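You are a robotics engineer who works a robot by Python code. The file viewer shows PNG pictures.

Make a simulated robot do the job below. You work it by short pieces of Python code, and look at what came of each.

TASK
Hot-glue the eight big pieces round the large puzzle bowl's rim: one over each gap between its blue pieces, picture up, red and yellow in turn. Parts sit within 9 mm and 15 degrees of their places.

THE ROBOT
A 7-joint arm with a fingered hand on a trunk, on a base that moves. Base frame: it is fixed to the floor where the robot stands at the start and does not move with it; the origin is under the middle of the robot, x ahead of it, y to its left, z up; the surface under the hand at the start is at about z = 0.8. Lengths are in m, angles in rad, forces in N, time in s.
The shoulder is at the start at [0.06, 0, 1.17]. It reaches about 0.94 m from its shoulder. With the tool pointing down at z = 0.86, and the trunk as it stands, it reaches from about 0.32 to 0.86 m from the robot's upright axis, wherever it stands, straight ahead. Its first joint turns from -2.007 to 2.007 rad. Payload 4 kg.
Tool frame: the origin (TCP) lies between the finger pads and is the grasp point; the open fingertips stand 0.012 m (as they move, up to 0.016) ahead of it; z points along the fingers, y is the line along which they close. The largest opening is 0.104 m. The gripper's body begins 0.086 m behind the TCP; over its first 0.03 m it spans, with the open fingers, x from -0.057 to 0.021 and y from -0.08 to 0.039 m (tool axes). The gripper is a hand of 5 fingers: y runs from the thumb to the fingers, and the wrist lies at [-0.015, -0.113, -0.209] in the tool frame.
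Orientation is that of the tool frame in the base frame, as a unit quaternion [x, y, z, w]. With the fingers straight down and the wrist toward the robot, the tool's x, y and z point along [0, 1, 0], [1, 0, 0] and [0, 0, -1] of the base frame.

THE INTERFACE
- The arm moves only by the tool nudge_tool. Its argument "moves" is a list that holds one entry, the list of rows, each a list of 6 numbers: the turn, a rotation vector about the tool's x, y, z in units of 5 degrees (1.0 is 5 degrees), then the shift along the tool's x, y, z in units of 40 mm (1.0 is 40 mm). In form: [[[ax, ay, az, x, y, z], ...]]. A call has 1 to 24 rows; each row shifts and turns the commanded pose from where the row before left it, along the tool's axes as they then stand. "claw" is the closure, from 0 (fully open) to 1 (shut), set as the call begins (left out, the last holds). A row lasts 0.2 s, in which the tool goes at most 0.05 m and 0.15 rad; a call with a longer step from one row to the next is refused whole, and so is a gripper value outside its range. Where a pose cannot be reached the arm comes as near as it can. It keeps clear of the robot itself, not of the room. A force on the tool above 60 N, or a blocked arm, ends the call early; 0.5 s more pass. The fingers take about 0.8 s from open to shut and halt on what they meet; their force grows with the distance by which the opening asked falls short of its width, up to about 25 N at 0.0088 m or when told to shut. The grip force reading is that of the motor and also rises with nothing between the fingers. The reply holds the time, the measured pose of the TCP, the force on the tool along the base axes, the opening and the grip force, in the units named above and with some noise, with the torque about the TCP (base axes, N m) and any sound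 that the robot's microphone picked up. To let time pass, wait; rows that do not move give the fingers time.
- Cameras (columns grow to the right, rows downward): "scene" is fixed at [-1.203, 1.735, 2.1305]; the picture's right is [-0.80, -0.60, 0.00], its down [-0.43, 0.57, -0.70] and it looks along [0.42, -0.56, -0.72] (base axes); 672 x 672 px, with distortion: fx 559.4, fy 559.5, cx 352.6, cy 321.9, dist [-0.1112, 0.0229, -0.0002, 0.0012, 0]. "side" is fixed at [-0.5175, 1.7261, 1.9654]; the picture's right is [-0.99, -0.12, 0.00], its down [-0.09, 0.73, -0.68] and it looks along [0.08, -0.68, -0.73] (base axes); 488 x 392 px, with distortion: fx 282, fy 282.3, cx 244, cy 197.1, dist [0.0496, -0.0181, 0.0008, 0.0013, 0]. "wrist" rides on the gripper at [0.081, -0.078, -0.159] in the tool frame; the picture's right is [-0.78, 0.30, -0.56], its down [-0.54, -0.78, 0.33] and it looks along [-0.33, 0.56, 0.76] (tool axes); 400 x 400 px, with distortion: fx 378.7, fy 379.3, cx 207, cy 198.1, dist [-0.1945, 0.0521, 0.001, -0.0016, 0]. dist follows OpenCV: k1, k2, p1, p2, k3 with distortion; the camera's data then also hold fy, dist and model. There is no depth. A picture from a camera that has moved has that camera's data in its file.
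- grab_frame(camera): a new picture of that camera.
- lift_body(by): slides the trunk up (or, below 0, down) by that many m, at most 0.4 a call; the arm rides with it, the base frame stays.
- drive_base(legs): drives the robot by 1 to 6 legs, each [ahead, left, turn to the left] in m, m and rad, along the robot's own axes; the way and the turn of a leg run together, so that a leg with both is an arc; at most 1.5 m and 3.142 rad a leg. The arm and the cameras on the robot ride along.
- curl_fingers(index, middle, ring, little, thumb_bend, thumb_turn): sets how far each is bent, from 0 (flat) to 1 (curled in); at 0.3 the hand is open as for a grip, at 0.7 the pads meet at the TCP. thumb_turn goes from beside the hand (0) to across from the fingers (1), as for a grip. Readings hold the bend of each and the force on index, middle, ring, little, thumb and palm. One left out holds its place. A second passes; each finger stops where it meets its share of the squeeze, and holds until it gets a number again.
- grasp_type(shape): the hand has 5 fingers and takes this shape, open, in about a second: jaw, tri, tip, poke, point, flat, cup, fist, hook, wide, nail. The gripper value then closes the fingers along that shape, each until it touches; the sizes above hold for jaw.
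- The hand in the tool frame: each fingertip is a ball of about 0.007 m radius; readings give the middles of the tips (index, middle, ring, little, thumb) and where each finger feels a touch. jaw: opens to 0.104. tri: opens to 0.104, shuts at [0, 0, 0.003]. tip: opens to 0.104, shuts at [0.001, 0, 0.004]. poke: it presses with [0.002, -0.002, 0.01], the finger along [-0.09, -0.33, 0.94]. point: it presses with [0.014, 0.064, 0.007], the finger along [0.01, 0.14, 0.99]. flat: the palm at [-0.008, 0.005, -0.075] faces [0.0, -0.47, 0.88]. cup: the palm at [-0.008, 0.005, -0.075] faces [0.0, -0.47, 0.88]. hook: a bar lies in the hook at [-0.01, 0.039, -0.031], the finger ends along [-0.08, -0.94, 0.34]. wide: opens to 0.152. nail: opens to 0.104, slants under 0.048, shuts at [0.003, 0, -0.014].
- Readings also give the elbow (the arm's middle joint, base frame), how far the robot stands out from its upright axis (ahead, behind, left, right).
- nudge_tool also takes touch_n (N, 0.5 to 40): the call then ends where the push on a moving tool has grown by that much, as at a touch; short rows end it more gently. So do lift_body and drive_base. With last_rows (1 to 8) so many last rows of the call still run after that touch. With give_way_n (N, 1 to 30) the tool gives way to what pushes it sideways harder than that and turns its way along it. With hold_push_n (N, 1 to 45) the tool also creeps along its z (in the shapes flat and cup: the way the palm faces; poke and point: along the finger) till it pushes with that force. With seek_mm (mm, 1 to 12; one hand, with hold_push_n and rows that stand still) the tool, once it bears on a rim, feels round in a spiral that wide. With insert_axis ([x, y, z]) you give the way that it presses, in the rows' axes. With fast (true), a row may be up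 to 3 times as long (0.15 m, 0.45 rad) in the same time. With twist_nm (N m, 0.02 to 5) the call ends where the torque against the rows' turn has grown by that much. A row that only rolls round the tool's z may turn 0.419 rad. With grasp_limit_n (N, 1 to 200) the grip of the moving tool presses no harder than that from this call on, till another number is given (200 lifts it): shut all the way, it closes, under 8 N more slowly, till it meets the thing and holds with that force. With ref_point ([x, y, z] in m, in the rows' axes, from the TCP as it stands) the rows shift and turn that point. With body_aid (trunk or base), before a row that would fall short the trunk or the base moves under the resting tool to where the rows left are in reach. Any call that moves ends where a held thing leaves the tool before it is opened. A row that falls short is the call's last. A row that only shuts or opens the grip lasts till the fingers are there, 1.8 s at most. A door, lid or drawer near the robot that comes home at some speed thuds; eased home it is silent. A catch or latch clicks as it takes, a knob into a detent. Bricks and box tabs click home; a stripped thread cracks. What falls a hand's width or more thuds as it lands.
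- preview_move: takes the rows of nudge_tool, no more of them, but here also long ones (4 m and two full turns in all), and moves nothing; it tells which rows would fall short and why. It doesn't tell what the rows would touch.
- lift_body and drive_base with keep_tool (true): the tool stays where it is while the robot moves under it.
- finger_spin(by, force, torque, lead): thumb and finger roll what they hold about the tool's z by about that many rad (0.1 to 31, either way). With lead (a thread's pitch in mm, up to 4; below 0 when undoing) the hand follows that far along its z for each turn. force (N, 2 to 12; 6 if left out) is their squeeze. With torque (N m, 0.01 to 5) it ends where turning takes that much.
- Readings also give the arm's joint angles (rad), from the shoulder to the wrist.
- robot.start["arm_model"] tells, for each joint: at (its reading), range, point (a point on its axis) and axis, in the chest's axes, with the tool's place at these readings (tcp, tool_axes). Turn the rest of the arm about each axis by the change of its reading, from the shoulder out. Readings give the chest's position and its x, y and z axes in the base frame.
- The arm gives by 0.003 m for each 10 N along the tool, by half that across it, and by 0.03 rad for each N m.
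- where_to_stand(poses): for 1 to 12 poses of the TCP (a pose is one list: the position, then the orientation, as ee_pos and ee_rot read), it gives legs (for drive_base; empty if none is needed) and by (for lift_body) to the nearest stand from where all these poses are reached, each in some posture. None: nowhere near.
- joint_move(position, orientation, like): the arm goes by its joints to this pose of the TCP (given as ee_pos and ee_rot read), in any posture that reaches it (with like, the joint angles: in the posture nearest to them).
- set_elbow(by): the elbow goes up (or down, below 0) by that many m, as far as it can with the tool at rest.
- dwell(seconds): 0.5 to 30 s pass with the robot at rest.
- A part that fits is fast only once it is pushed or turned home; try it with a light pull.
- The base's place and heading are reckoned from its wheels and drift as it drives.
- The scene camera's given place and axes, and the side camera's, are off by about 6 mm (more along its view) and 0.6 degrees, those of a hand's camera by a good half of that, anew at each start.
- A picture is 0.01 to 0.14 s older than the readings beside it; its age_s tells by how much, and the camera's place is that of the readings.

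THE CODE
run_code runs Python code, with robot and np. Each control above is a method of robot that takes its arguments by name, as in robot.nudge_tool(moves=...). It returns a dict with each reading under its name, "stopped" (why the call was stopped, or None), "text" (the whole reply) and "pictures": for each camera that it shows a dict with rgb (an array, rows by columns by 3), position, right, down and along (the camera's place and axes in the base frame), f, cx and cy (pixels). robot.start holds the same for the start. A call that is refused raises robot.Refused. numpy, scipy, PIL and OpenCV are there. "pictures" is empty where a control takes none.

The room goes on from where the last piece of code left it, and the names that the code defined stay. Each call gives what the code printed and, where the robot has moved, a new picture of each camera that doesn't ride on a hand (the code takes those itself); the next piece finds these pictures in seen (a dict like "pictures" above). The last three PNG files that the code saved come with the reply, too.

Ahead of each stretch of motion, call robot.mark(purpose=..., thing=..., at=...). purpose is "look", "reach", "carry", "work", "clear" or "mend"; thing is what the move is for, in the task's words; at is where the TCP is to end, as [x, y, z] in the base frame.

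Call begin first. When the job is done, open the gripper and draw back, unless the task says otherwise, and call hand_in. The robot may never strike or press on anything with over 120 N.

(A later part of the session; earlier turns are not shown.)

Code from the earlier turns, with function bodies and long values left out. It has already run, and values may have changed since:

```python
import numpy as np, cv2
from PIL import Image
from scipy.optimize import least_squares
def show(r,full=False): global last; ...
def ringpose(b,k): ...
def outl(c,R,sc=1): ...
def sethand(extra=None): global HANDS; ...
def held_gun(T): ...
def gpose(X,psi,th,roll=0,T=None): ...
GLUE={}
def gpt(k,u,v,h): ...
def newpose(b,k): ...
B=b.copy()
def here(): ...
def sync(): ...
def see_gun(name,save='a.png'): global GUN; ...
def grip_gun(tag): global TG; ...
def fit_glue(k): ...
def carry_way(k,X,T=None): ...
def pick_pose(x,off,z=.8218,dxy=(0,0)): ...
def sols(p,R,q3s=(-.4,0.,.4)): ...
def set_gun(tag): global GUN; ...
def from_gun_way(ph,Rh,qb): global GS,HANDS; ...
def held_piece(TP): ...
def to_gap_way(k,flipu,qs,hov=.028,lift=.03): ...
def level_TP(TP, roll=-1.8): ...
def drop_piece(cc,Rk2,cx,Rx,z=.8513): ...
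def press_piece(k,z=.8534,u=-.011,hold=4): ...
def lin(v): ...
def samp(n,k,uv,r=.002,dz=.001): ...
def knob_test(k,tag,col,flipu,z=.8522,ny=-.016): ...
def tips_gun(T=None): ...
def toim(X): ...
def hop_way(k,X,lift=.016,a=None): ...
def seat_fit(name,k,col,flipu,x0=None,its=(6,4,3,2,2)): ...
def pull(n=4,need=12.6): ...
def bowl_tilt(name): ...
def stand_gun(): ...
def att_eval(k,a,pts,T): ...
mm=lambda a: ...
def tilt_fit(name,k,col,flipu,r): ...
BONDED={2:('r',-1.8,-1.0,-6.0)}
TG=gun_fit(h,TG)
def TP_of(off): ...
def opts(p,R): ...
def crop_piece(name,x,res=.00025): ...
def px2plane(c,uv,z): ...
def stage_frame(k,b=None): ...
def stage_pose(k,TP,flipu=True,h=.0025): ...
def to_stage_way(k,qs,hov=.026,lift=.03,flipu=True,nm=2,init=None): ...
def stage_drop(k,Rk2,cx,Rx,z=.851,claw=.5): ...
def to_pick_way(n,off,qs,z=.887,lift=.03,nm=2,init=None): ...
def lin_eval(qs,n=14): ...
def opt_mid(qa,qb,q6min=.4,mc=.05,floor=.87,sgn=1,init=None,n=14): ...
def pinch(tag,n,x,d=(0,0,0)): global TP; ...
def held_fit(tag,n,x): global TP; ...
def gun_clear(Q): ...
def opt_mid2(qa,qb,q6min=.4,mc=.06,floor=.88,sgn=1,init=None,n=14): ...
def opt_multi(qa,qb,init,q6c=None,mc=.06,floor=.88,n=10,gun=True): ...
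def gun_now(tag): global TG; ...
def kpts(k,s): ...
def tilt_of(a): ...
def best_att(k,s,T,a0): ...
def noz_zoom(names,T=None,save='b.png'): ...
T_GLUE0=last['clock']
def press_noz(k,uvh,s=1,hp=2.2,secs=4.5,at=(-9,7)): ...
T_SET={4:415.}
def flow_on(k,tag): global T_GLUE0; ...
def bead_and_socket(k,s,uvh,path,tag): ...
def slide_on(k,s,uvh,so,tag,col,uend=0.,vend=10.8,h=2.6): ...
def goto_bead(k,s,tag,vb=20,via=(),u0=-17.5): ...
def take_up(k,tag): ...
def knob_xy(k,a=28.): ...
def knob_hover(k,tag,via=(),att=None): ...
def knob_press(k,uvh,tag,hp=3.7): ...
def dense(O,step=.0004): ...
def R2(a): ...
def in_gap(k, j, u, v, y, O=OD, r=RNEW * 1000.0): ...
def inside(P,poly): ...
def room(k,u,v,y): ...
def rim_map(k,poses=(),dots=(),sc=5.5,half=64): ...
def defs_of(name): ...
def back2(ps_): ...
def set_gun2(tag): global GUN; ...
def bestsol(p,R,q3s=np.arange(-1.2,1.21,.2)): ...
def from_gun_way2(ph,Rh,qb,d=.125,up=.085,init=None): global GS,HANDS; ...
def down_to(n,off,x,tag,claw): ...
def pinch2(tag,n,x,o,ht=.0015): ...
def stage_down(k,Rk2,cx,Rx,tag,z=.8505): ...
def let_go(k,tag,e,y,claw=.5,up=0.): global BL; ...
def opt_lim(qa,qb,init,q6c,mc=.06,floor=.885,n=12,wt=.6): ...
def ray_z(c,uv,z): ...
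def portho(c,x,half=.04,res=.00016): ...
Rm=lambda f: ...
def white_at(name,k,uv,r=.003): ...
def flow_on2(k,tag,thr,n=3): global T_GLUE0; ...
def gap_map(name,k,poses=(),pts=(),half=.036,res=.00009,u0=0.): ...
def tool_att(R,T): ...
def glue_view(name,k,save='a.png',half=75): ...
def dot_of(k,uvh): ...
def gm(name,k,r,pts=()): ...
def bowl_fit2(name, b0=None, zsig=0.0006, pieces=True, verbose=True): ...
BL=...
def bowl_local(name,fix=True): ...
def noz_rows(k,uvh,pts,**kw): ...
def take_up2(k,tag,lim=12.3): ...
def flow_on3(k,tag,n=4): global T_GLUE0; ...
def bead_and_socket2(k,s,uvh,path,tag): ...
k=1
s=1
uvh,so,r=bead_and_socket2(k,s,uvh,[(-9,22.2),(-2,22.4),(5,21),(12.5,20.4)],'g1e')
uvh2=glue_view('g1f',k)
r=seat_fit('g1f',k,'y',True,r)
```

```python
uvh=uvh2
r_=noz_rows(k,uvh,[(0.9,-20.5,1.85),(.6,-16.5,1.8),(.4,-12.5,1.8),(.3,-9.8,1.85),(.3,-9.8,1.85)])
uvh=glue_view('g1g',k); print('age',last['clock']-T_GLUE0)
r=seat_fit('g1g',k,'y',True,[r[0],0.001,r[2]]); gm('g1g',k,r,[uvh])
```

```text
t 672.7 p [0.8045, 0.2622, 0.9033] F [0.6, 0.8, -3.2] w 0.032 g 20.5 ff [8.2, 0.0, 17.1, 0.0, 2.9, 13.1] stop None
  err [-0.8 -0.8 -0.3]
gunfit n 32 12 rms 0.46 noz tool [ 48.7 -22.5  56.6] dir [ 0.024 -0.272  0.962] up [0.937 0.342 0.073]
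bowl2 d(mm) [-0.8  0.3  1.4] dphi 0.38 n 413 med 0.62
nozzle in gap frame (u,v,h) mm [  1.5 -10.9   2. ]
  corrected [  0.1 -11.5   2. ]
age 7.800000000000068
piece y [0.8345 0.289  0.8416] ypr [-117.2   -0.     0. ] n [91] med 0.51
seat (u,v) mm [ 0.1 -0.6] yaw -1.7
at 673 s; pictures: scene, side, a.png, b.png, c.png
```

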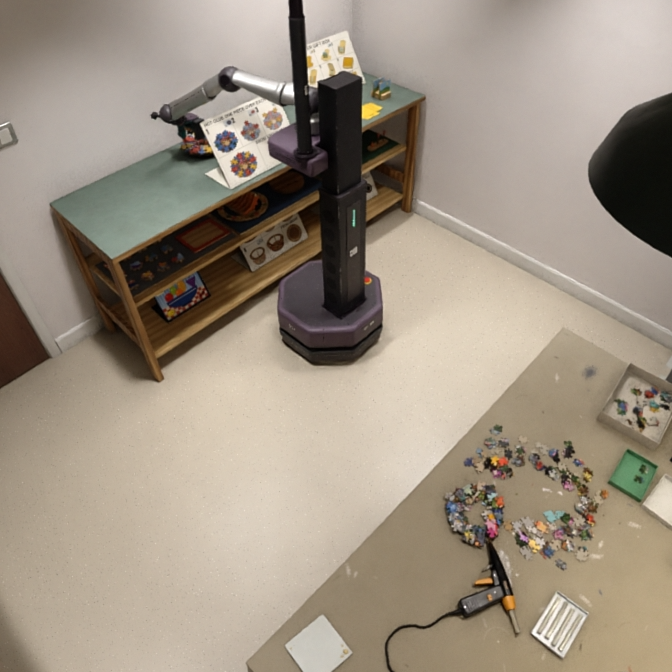

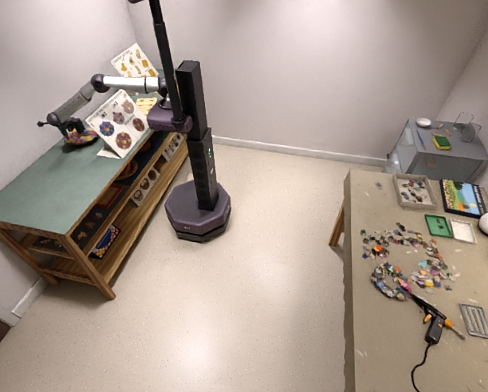

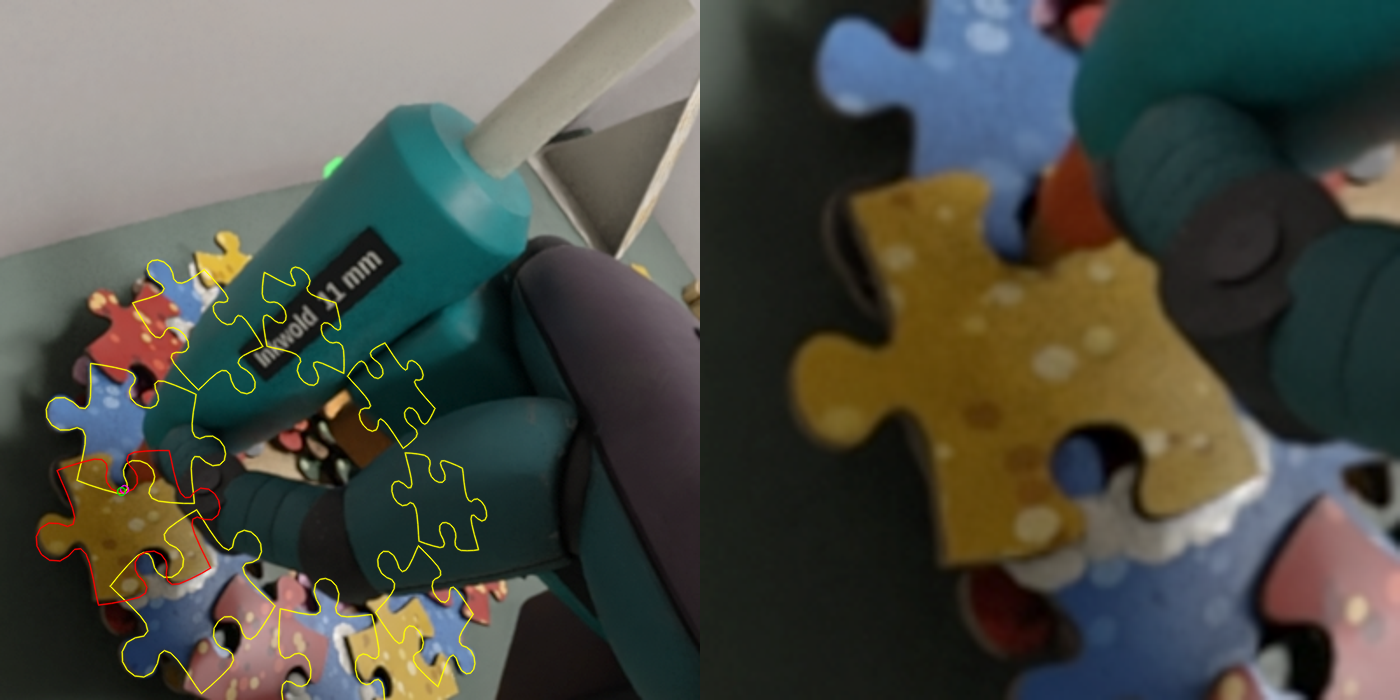

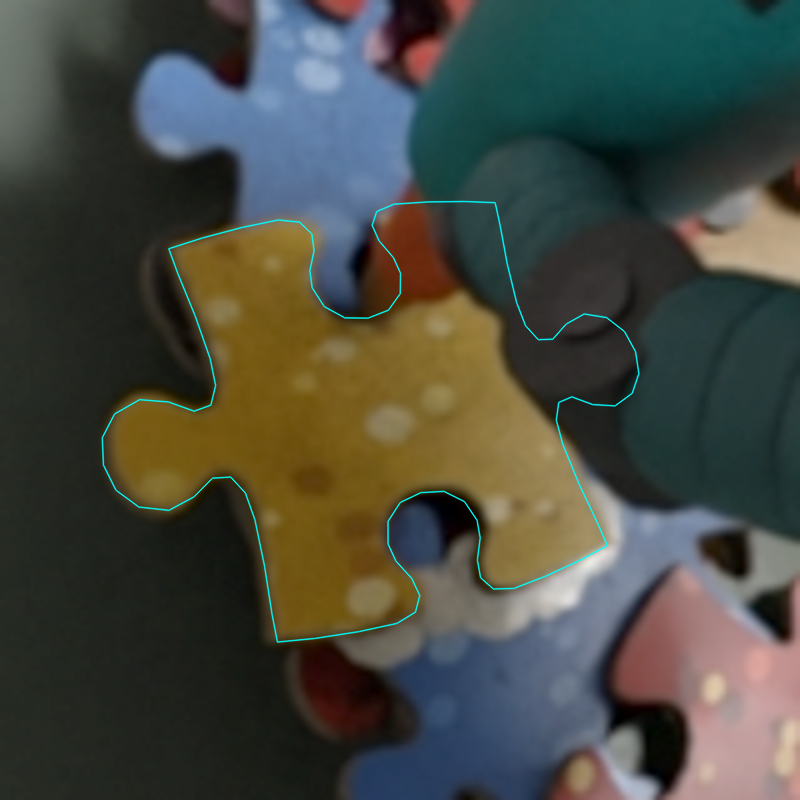

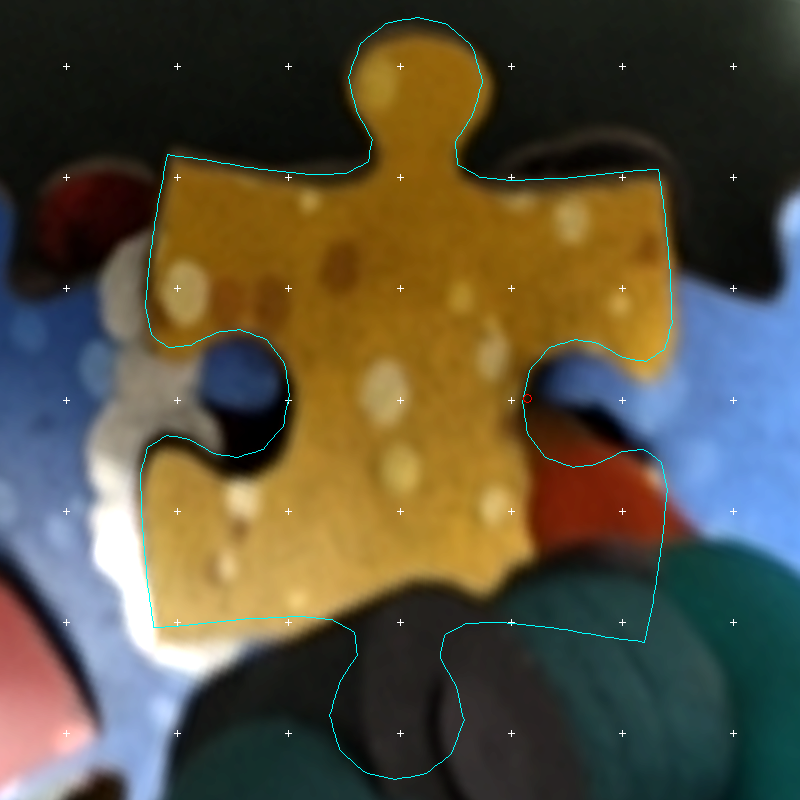

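```python
T_SET[1]=last['clock']
press_noz(1,uvh,s=1,hp=2.7,at=(-9,8))
print(last.get('mean force'))
uvh=glue_view('g1h',k); r=seat_fit('g1h',k,'y',True,r); gm('g1h',k,r,[uvh])
```

```text
t 674.3 p [0.7827, 0.2626, 0.9048] F [-0.6, -0.2, -1.2] w 0.032 g 21.1 ff [8.0, 0.2, 16.4, 0.0, 2.8, 14.8] stop None
  err [-0.0011 -0.0007  0.0005] [ 0.0003 -0.0074 -0.0011] q [-0.335, 1.381, 0.304, 0.806, 1.866, -1.321, -1.089]
   ['touch: [[0.0111, 0.0227, -0.0738], -, [-0.0262, -0.0177, -0.0485], -, [0.048, -0.0181, -0.0076]]']
  t 674.3 bend [0.83, 0.81, 0.92, 0.88, 0.49, 0.7] ff [8.0, 0.2, 16.4, 0.0, 2.8, 14.8] F [-0.63, -0.43, -0.81] tq [0.01, -0.28, -0.04] 
   tips [[0.0049, -0.0155, -0.021], [-0.0097, -0.0148, -0.0158], [-0.0235, -0.0172, -0.0488], [-0.0337, -0.0162, -0.0446], [0.0488, -0.0242, -0.0075]] 
   touch: [[0.0111, 0.0227, -0.0738], -, [-0.0262, -0.0177, -0.0485], -, [0.048, -0.0181, -0.0076]]
t 678.8 p [0.7827, 0.2628, 0.9046] F [-1.2, 0.0, -0.8] w 0.032 g 21.1 ff [7.8, 0.0, 16.5, 0.1, 2.7, 15.2] stop None
  t 678.8 bend [0.83, 0.81, 0.92, 0.88, 0.49, 0.7] ff [7.8, 0.0, 16.5, 0.1, 2.7, 15.2] F [-0.44, -0.64, 0.33] tq [-0.02, -0.31, -0.05] 
   tips [[0.0049, -0.0155, -0.021], [-0.0097, -0.0148, -0.0158], [-0.0235, -0.0172, -0.0488], [-0.0337, -0.0162, -0.0446], [0.0488, -0.0242, -0.0075]] 
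   touch: [[0.0119, 0.0221, -0.0726], -, [-0.0263, -0.017, -0.0481], -, [0.0477, -0.0176, -0.0067]]
[-0.44, -0.64, 0.33]
gunfit n 32 13 rms 0.44 noz tool [ 48.7 -21.7  56.3] dir [ 0.025 -0.264  0.964] up [0.935 0.348 0.071]
bowl2 d(mm) [-0.9  1.2  0.9] dphi 0.30 n 477 med 0.61
nozzle in gap frame (u,v,h) mm [-8.1  8.6  4.1]
  corrected [-9.4  8.   4.1]
piece y [0.8344 0.2901 0.8411] ypr [-117.   -0.    0.] n [95] med 0.45
seat (u,v) mm [ 0.2 -0.4] yaw -1.4
at 679 s; pictures: scene, side, a.png, b.png, c.png
```

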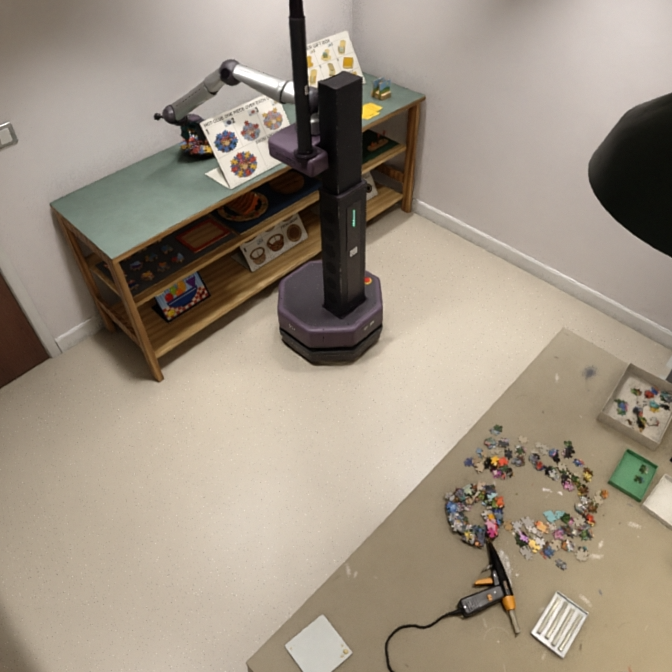

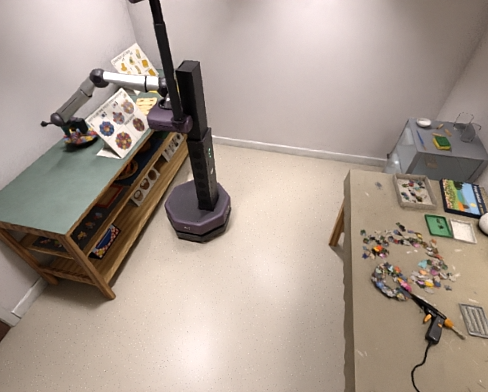

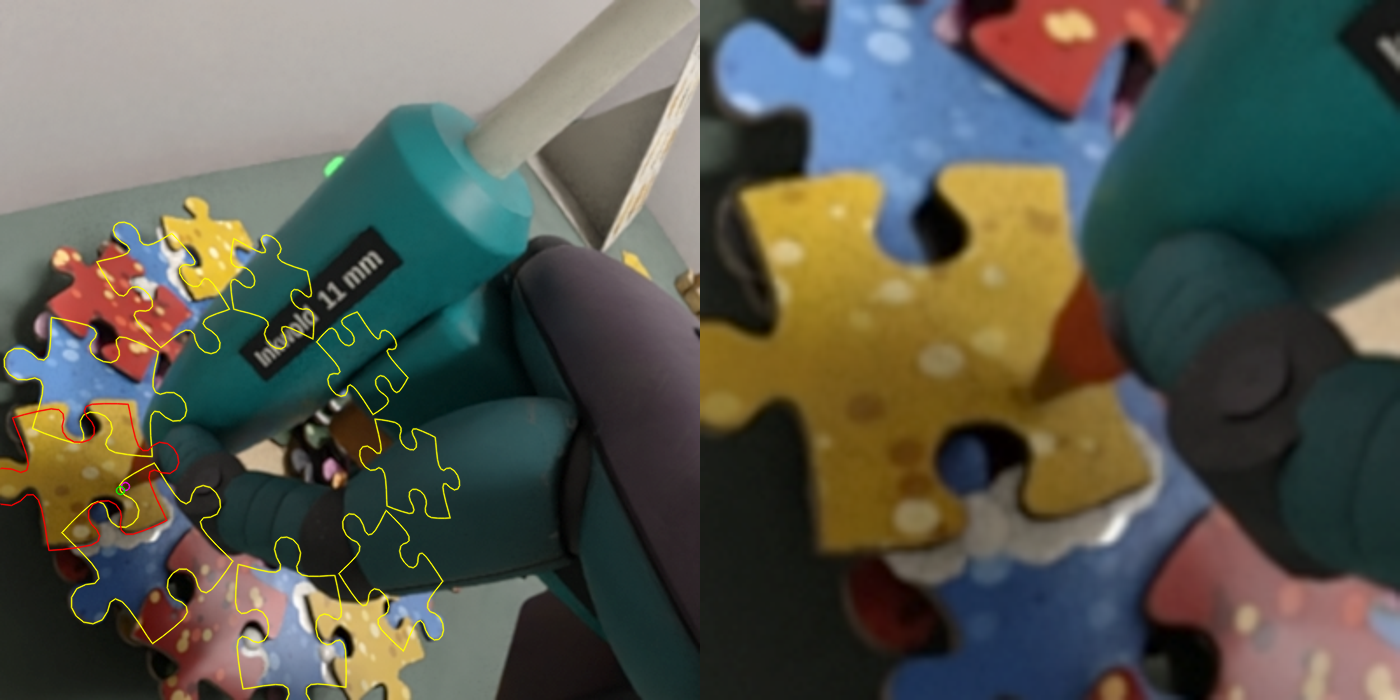

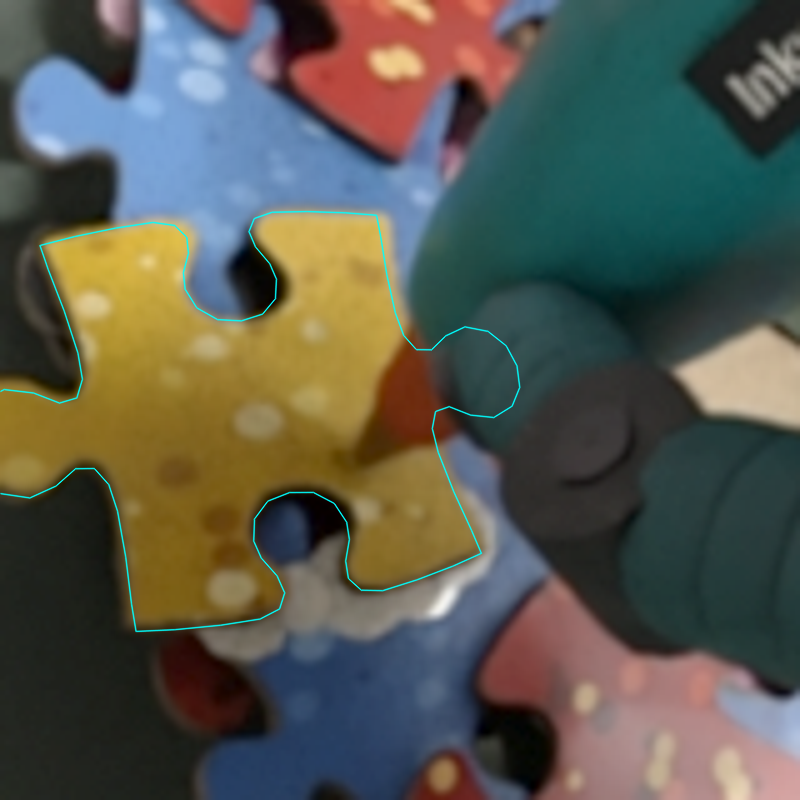

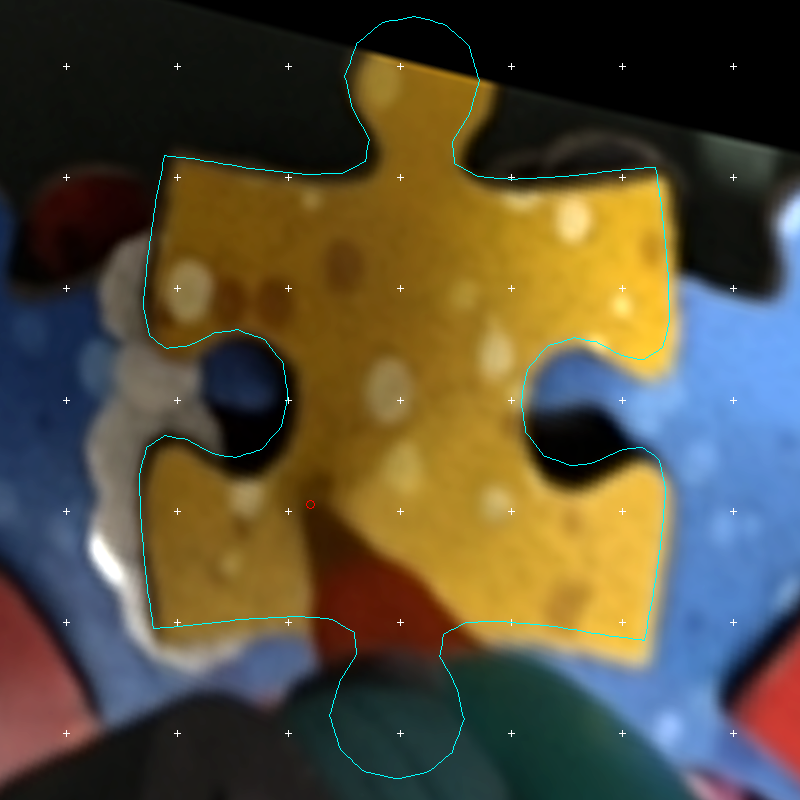

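```python
BONDED[1]=('y',.2,-.5,-1.5); B[:]=BL; B[2]=.8379
sync(); sethand(held_gun(TG))
KATT={}
def knob_att(k,a0):
    pts=[(*(knob_xy(k)*1e-3),.003)]
    def f(a):
        o=att_eval(k,a,pts,TG)
        return np.r_[o[:,0]*300,np.clip(.038-o[:,1],0,None)*200,np.clip(.028-o[:,2],0,None)*200,np.clip(.5-o[:,3],0,None)*5,np.clip(o[:,4]+.6,0,None)*3,(a[1]-90)*.06,a[2]*.06,(a[0]-5)*.01]
    a=least_squares(f,a0+.1,diff_step=1e-2,max_nfev=25).x; o=att_eval(k,a,pts,TG)
    print(k,a.round(1),'tilt %.1f'%tilt_of(a),o.round(3)); return a
for k in (3,5,7,1): print(att_eval(k,GLUE[k],[(*(knob_xy(k)*1e-3),.003)],TG).round(3)); KATT[k]=knob_att(k,GLUE[k])
```

```text
[[ 0.    -0.005  0.215  1.323 -1.225]]
3 [-49.4  91.5  -1. ] tilt 1.8 [[ 0.     0.038  0.151  0.689 -1.821]]
[[ 0.     0.046  0.14   1.19  -1.208]]
5 [-16.9  90.6   0.6] tilt 0.8 [[ 0.     0.038  0.146  1.214 -1.208]]
[[ 0.     0.061  0.02   0.723 -0.908]]
7 [ 5.3 84.8 -1.1] tilt 5.4 [[ 0.     0.049  0.028  0.699 -1.037]]
[[ 0.     0.045  0.086  0.621 -1.264]]
1 [ 4.7 90.1  0.2] tilt 0.2 [[ 0.     0.038  0.091  0.67  -1.254]]
at 679 s; pictures: none, as the robot has not moved
```

```python
def knob_xy(k,a=-29.5):
    c_,u,v,y=BONDED[k]; return np.array([u+a*np.cos(np.radians(y)),v+a*np.sin(np.radians(y))])
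for k in (3,5,7,1): print(att_eval(k,GLUE[1],[(*(knob_xy(k)*1e-3),.003)],TG).round(3)); KATT[k]=knob_att(k,GLUE[1])
# how far does the blue reach under each inner knob?
for k in (3,5,7,1):
    kx=knob_xy(k); print(k,kx.round(1))
Image.fromarray(gap_map('g1h',1,[BONDED[1][1:]],[knob_xy(1)],half=.04,res=.0001)).save('c.png')
```

```text
[[ 0.     0.006  0.176  1.338 -1.047]]
3 [-18.9  92.7   1.8] tilt 3.2 [[ 0.     0.038  0.15   1.021 -1.386]]
[[ 0.     0.031  0.141  1.287 -0.976]]
5 [-8.2 90.6  0.3] tilt 0.7 [[ 0.     0.038  0.142  1.154 -1.177]]
[[ 0.     0.063  0.07   0.866 -1.071]]
7 [ 5. 90. -0.] tilt 0.0 [[ 0.     0.054  0.075  0.919 -1.064]]
[[ 0.     0.047  0.106  0.926 -1.145]]
1 [ 3.  90.4  0.7] tilt 0.8 [[ 0.     0.038  0.11   0.934 -1.171]]
3 [-29.    1.7]
5 [-29.2  -0.3]
7 [-27.7  -2.2]
1 [-29.3   0.3]
at 679 s; pictures: c.png
```

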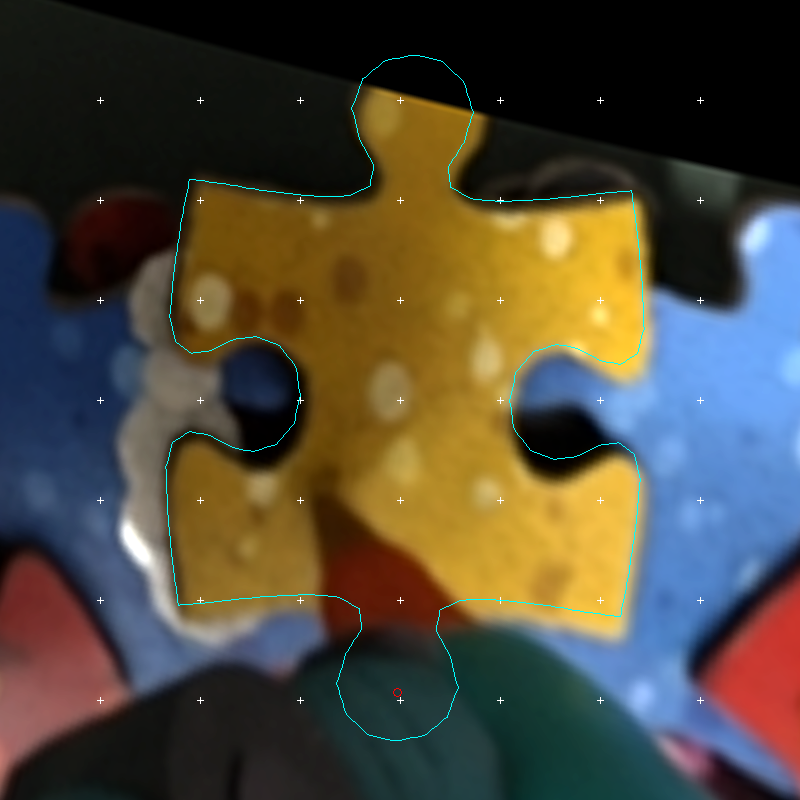

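```python
for k in (3,5,7,1):
    cc,Rk=newpose(B,k); P=in_gap(k,k,*BONDED[k][1:]); mins=[]
    for j in range(8):
        Q=((outl(*ringpose(B,j),B[6])-cc)@Rk)[:,:2]*1e3
        if np.linalg.norm(Q.mean(0))<45:
            Qd=np.vstack([np.linspace(a,b,6) for a,b in zip(Q,np.roll(Q,-1,0))]); ins=inside(Qd,P)>0
            mins.append(Qd[ins][np.argmin(Qd[ins][:,0])].round(1))
    print(k,'innermost support',mins,'press at',knob_xy(k).round(1))
uvh=knob_hover(3,'k3a',att=KATT[3],via=[gpose(gpt(2,-.03,0,.02),*((KATT[3]+GLUE[1])/2))])
gm('k3a',3,[BONDED[3][1]*1e-3,BONDED[3][2]*1e-3,np.radians(BONDED[3][3])],[uvh,mm([*knob_xy(3)])])
```

```text
3 innermost support [array([-24.3,  -2.9]), array([-25.4,   7. ])] press at [-29.    1.7]
5 innermost support [array([-24.9,  -5. ]), array([-24.6,   4. ])] press at [-29.2  -0.3]
7 innermost support [array([-24.3,   2.9]), array([-25.4,  -7. ])] press at [-27.7  -2.2]
1 innermost support [array([-24.6,  -4. ]), array([-24.9,   5. ])] press at [-29.3   0.3]
6 rows; ikerr 0.0001 clear card/wall/table/bowl [0.0423 0.1151 0.0462 0.0063] q [-0.26  1.27  0.32  1.03  2.02 -1.46 -0.82] maxdq [0.02 0.04 0.01 0.09 0.04 0.04 0.08] q2max 1.33
t 680.9 p [0.7033, 0.2259, 0.9084] F [0.6, 0.1, -3.0] w 0.032 g 20.8 ff [8.2, 0.1, 16.8, 0.1, 3.1, 13.4] stop None
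  err [ 0.0016 -0.0001 -0.0014] [-0.002   0.0026  0.0005] q [-0.262, 1.276, 0.333, 1.03, 2.005, -1.47, -0.82]
   ['touch: [[0.0115, 0.0215, -0.073], -, [-0.0257, -0.0166, -0.0482], -, [0.0483, -0.018, -0.0068]]']
gunfit n 32 13 rms 0.36 noz tool [ 48.8 -23.1  57. ] dir [ 0.024 -0.28   0.96 ] up [0.94  0.333 0.073]
bowl2 d(mm) [ 1.4 -0.  -0.3] dphi 0.01 n 513 med 0.46
nozzle in gap frame (u,v,h) mm [-29.    0.9   7.8]
  corrected [-29.1   2.3   7.8]
at 681 s; pictures: scene, side, a.png, c.png
```

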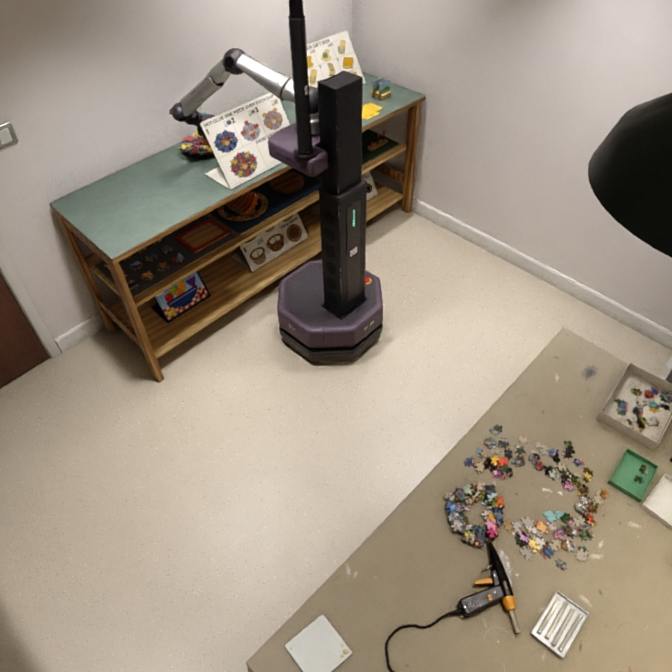

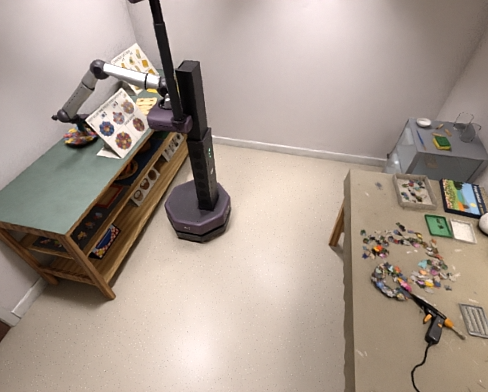

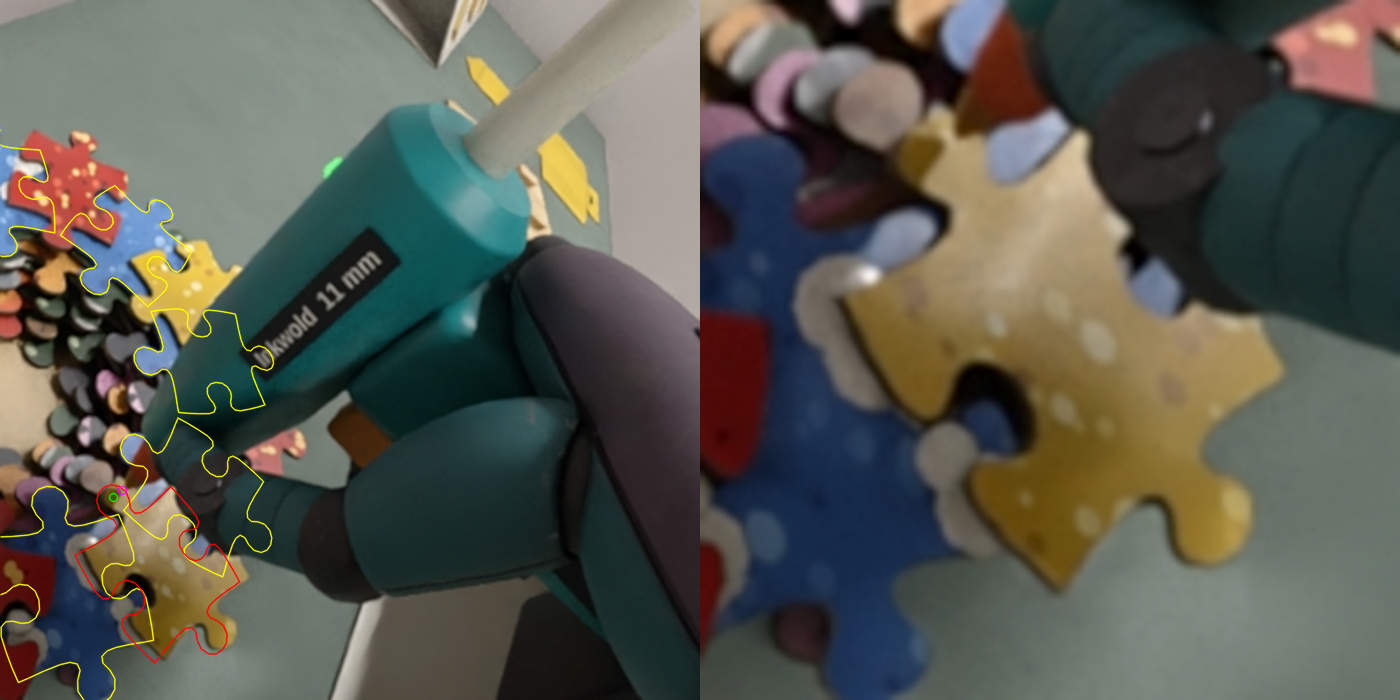

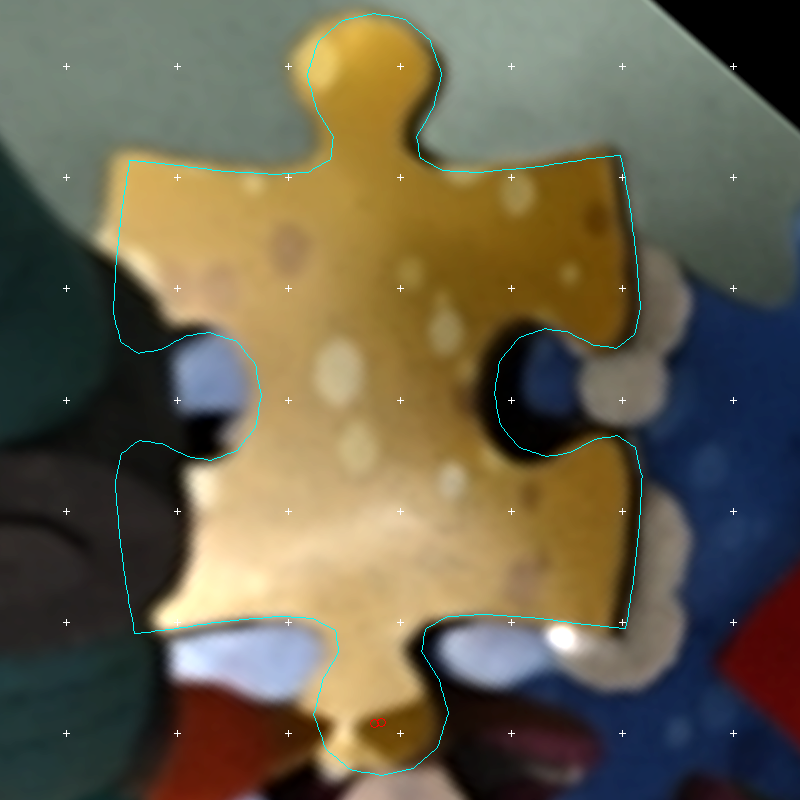

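```python
knob_xy.__defaults__=(-30.5,)
uvh=knob_press(3,uvh,'k3b',hp=2.6)
tilt_fit('k3a',3,'y',True,[.0005,.002,.01])
gm('k3b',3,[BONDED[3][1]*1e-3,BONDED[3][2]*1e-3,np.radians(BONDED[3][3])],[uvh])
```

```text
t 682.1 p [0.7027, 0.2248, 0.9049] F [-1.2, 0.2, 0.6] w 0.0321 g 21.1 ff [7.8, 0.1, 16.7, 0.1, 3.3, 15.5] stop None
  err [-0.0022 -0.001   0.0011] [ 0.0021 -0.0046  0.0007] q [-0.262, 1.285, 0.332, 1.025, 2.004, -1.464, -0.813]
   ['touch: [[0.012, 0.0221, -0.0733], -, [-0.0261, -0.0174, -0.0477], -, [0.0479, -0.018, -0.0069]]']
gunfit n 32 12 rms 0.37 noz tool [ 49.1 -22.8  56.6] dir [ 0.028 -0.278  0.96 ] up [0.938 0.338 0.071]
bowl2 d(mm) [ 0.7 -0.8 -0.1] dphi 0.05 n 518 med 0.47
nozzle in gap frame (u,v,h) mm [-30.    0.7   4. ]
  corrected [-30.1   2.1   4. ]
mean force [-0.5, 0.09, 0.08] -> push 3.7 N
piece y [0.7202 0.2476 0.8393] ypr [-26.    2.8  -0.6] n [81] med 0.25
k3b [0.7 2.4 1.5] [-0.5  2.8 -0.6]
piece y [0.721  0.2484 0.84  ] ypr [-25.4   0.2  -2.7] n [80] med 0.30
k3a [0.3 1.4 2.1] [ 0.2  0.2 -2.7]
at 682 s; pictures: scene, side, a.png, c.png
```

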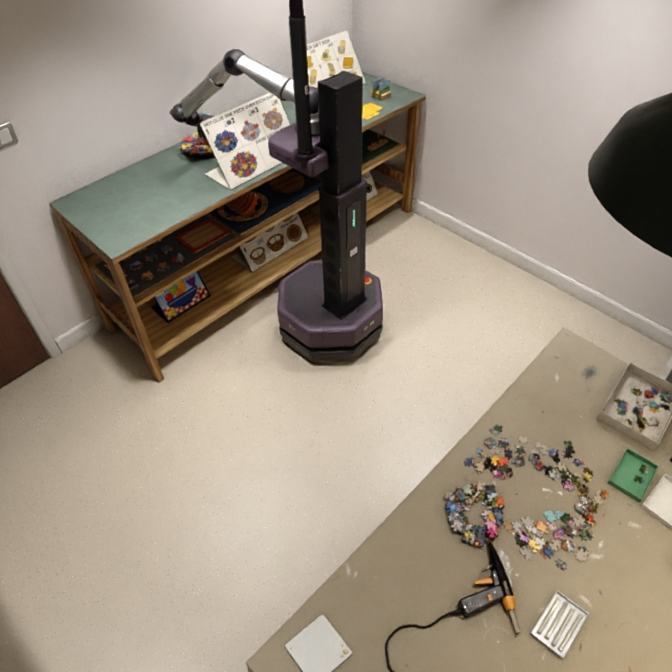

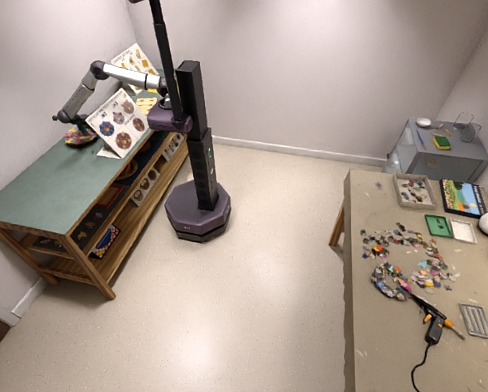

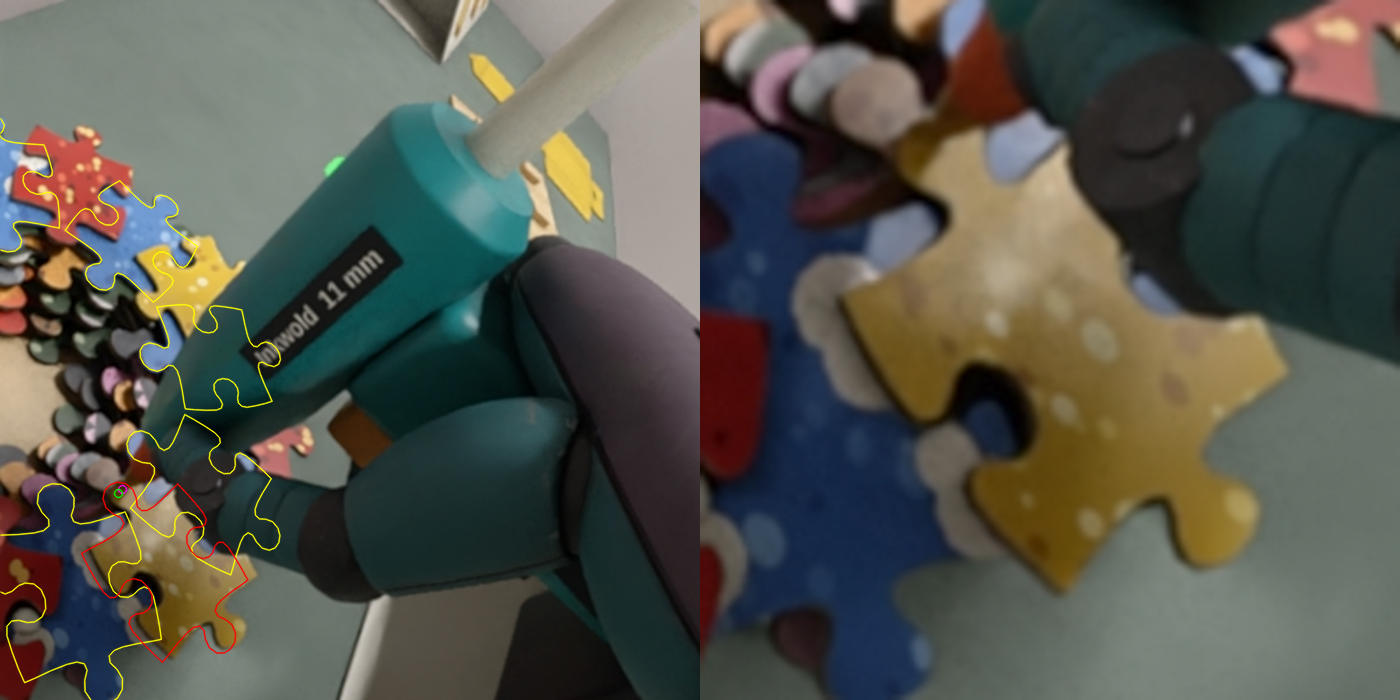

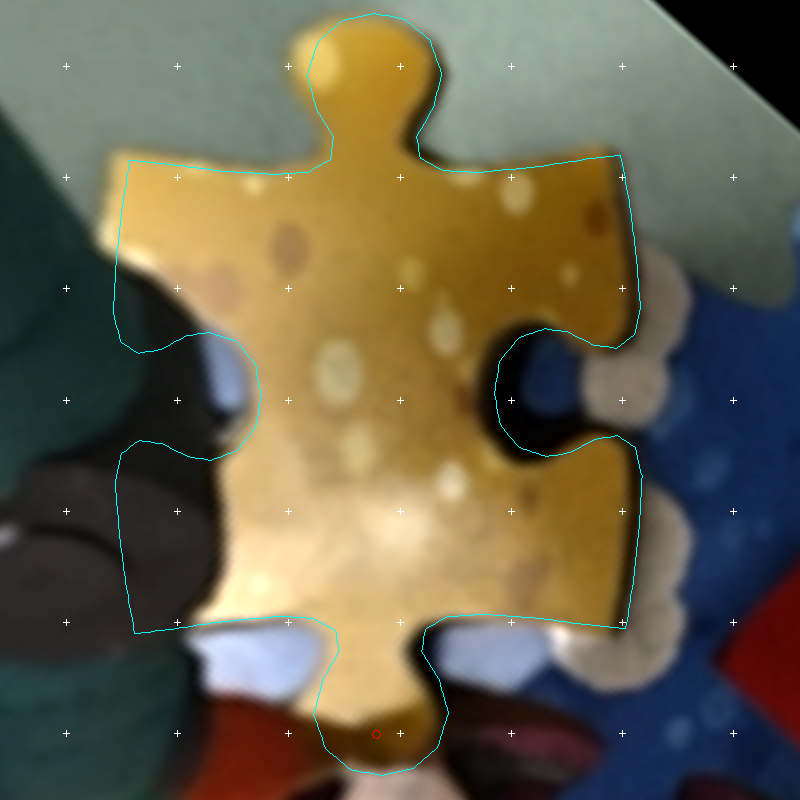

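```python
def pose_of(k): return [BONDED[k][1]*1e-3,BONDED[k][2]*1e-3,np.radians(BONDED[k][3])]
B[:]=BL; B[2]=.8379
uvh=knob_hover(5,'k5a',att=KATT[5])
A0=gap_map('k5a',5,[BONDED[5][1:]],[uvh[:2]*1e3],half=.04,res=.00012)
assert np.linalg.norm(uvh[:2]*1e3-knob_xy(5))<5 and uvh[2]>.0055
uvh=knob_press(5,uvh,'k5b',hp=2.8)
Image.fromarray(np.hstack([A0,gap_map('k5b',5,[BONDED[5][1:]],[uvh[:2]*1e3],half=.04,res=.00012)])).save('c.png')
```

```text
5 rows; ikerr 0.0002 clear card/wall/table/bowl [0.0425 0.1404 0.0462 0.0063] q [-0.16  1.23  0.26  1.15  1.84 -1.26 -0.88] maxdq [0.03 0.01 0.02 0.04 0.05 0.06 0.02] q2max 1.25
t 684.0 p [0.7306, 0.1486, 0.9082] F [0.1, 0.5, -4.1] w 0.032 g 20.4 ff [8.3, 0.1, 16.9, 0.1, 3.1, 13.6] stop None
  err [ 0.0005  0.0007 -0.0016] [0.0001 0.0056 0.0062] q [-0.169, 1.23, 0.25, 1.15, 1.848, -1.251, -0.883]
   ['touch: [[0.0057, -0.0039, -0.0243], -, [-0.0262, -0.0163, -0.0479], -, [0.0468, -0.0177, -0.0069]]']
gunfit n 32 10 rms 0.42 noz tool [ 48.2 -22.1  56.6] dir [ 0.02  -0.268  0.963] up [0.936 0.344 0.076]
bowl2 d(mm) [-0.4  0.5  0.4] dphi 0.12 n 344 med 0.50
nozzle in gap frame (u,v,h) mm [-29.5  -0.4   7.6]
  corrected [-28.    0.1   7.6]
t 685.5 p [0.7307, 0.1502, 0.9042] F [-0.6, -0.4, -1.1] w 0.032 g 21.0 ff [7.9, 0.0, 16.8, 0.0, 2.6, 15.0] stop None
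  err [-0.0004 -0.0003  0.0006] [-0.0038 -0.0039  0.0001] q [-0.175, 1.243, 0.25, 1.138, 1.847, -1.253, -0.878]
   ['touch: [[0.0112, 0.0222, -0.0738], -, [-0.0265, -0.0171, -0.0476], -, [0.0475, -0.0172, -0.0072]]']
gunfit n 32 11 rms 0.39 noz tool [ 48.5 -21.7  56.7] dir [ 0.022 -0.267  0.963] up [0.937 0.342 0.073]
bowl2 d(mm) [-0.5  0.  -0. ] dphi 0.08 n 344 med 0.42
nozzle in gap frame (u,v,h) mm [-32.   -0.    3.8]
  corrected [-30.5   0.4   3.8]
mean force [-0.09, -0.14, -1.52] -> push 2.1 N
piece y [0.7594 0.138  0.8402] ypr [60.1  1.2  0.8] n [42] med 0.42
k5b [-0.3 -2.3  2.4] [-4.5  1.2  0.8]
at 686 s; pictures: scene, side, a.png, c.png
```

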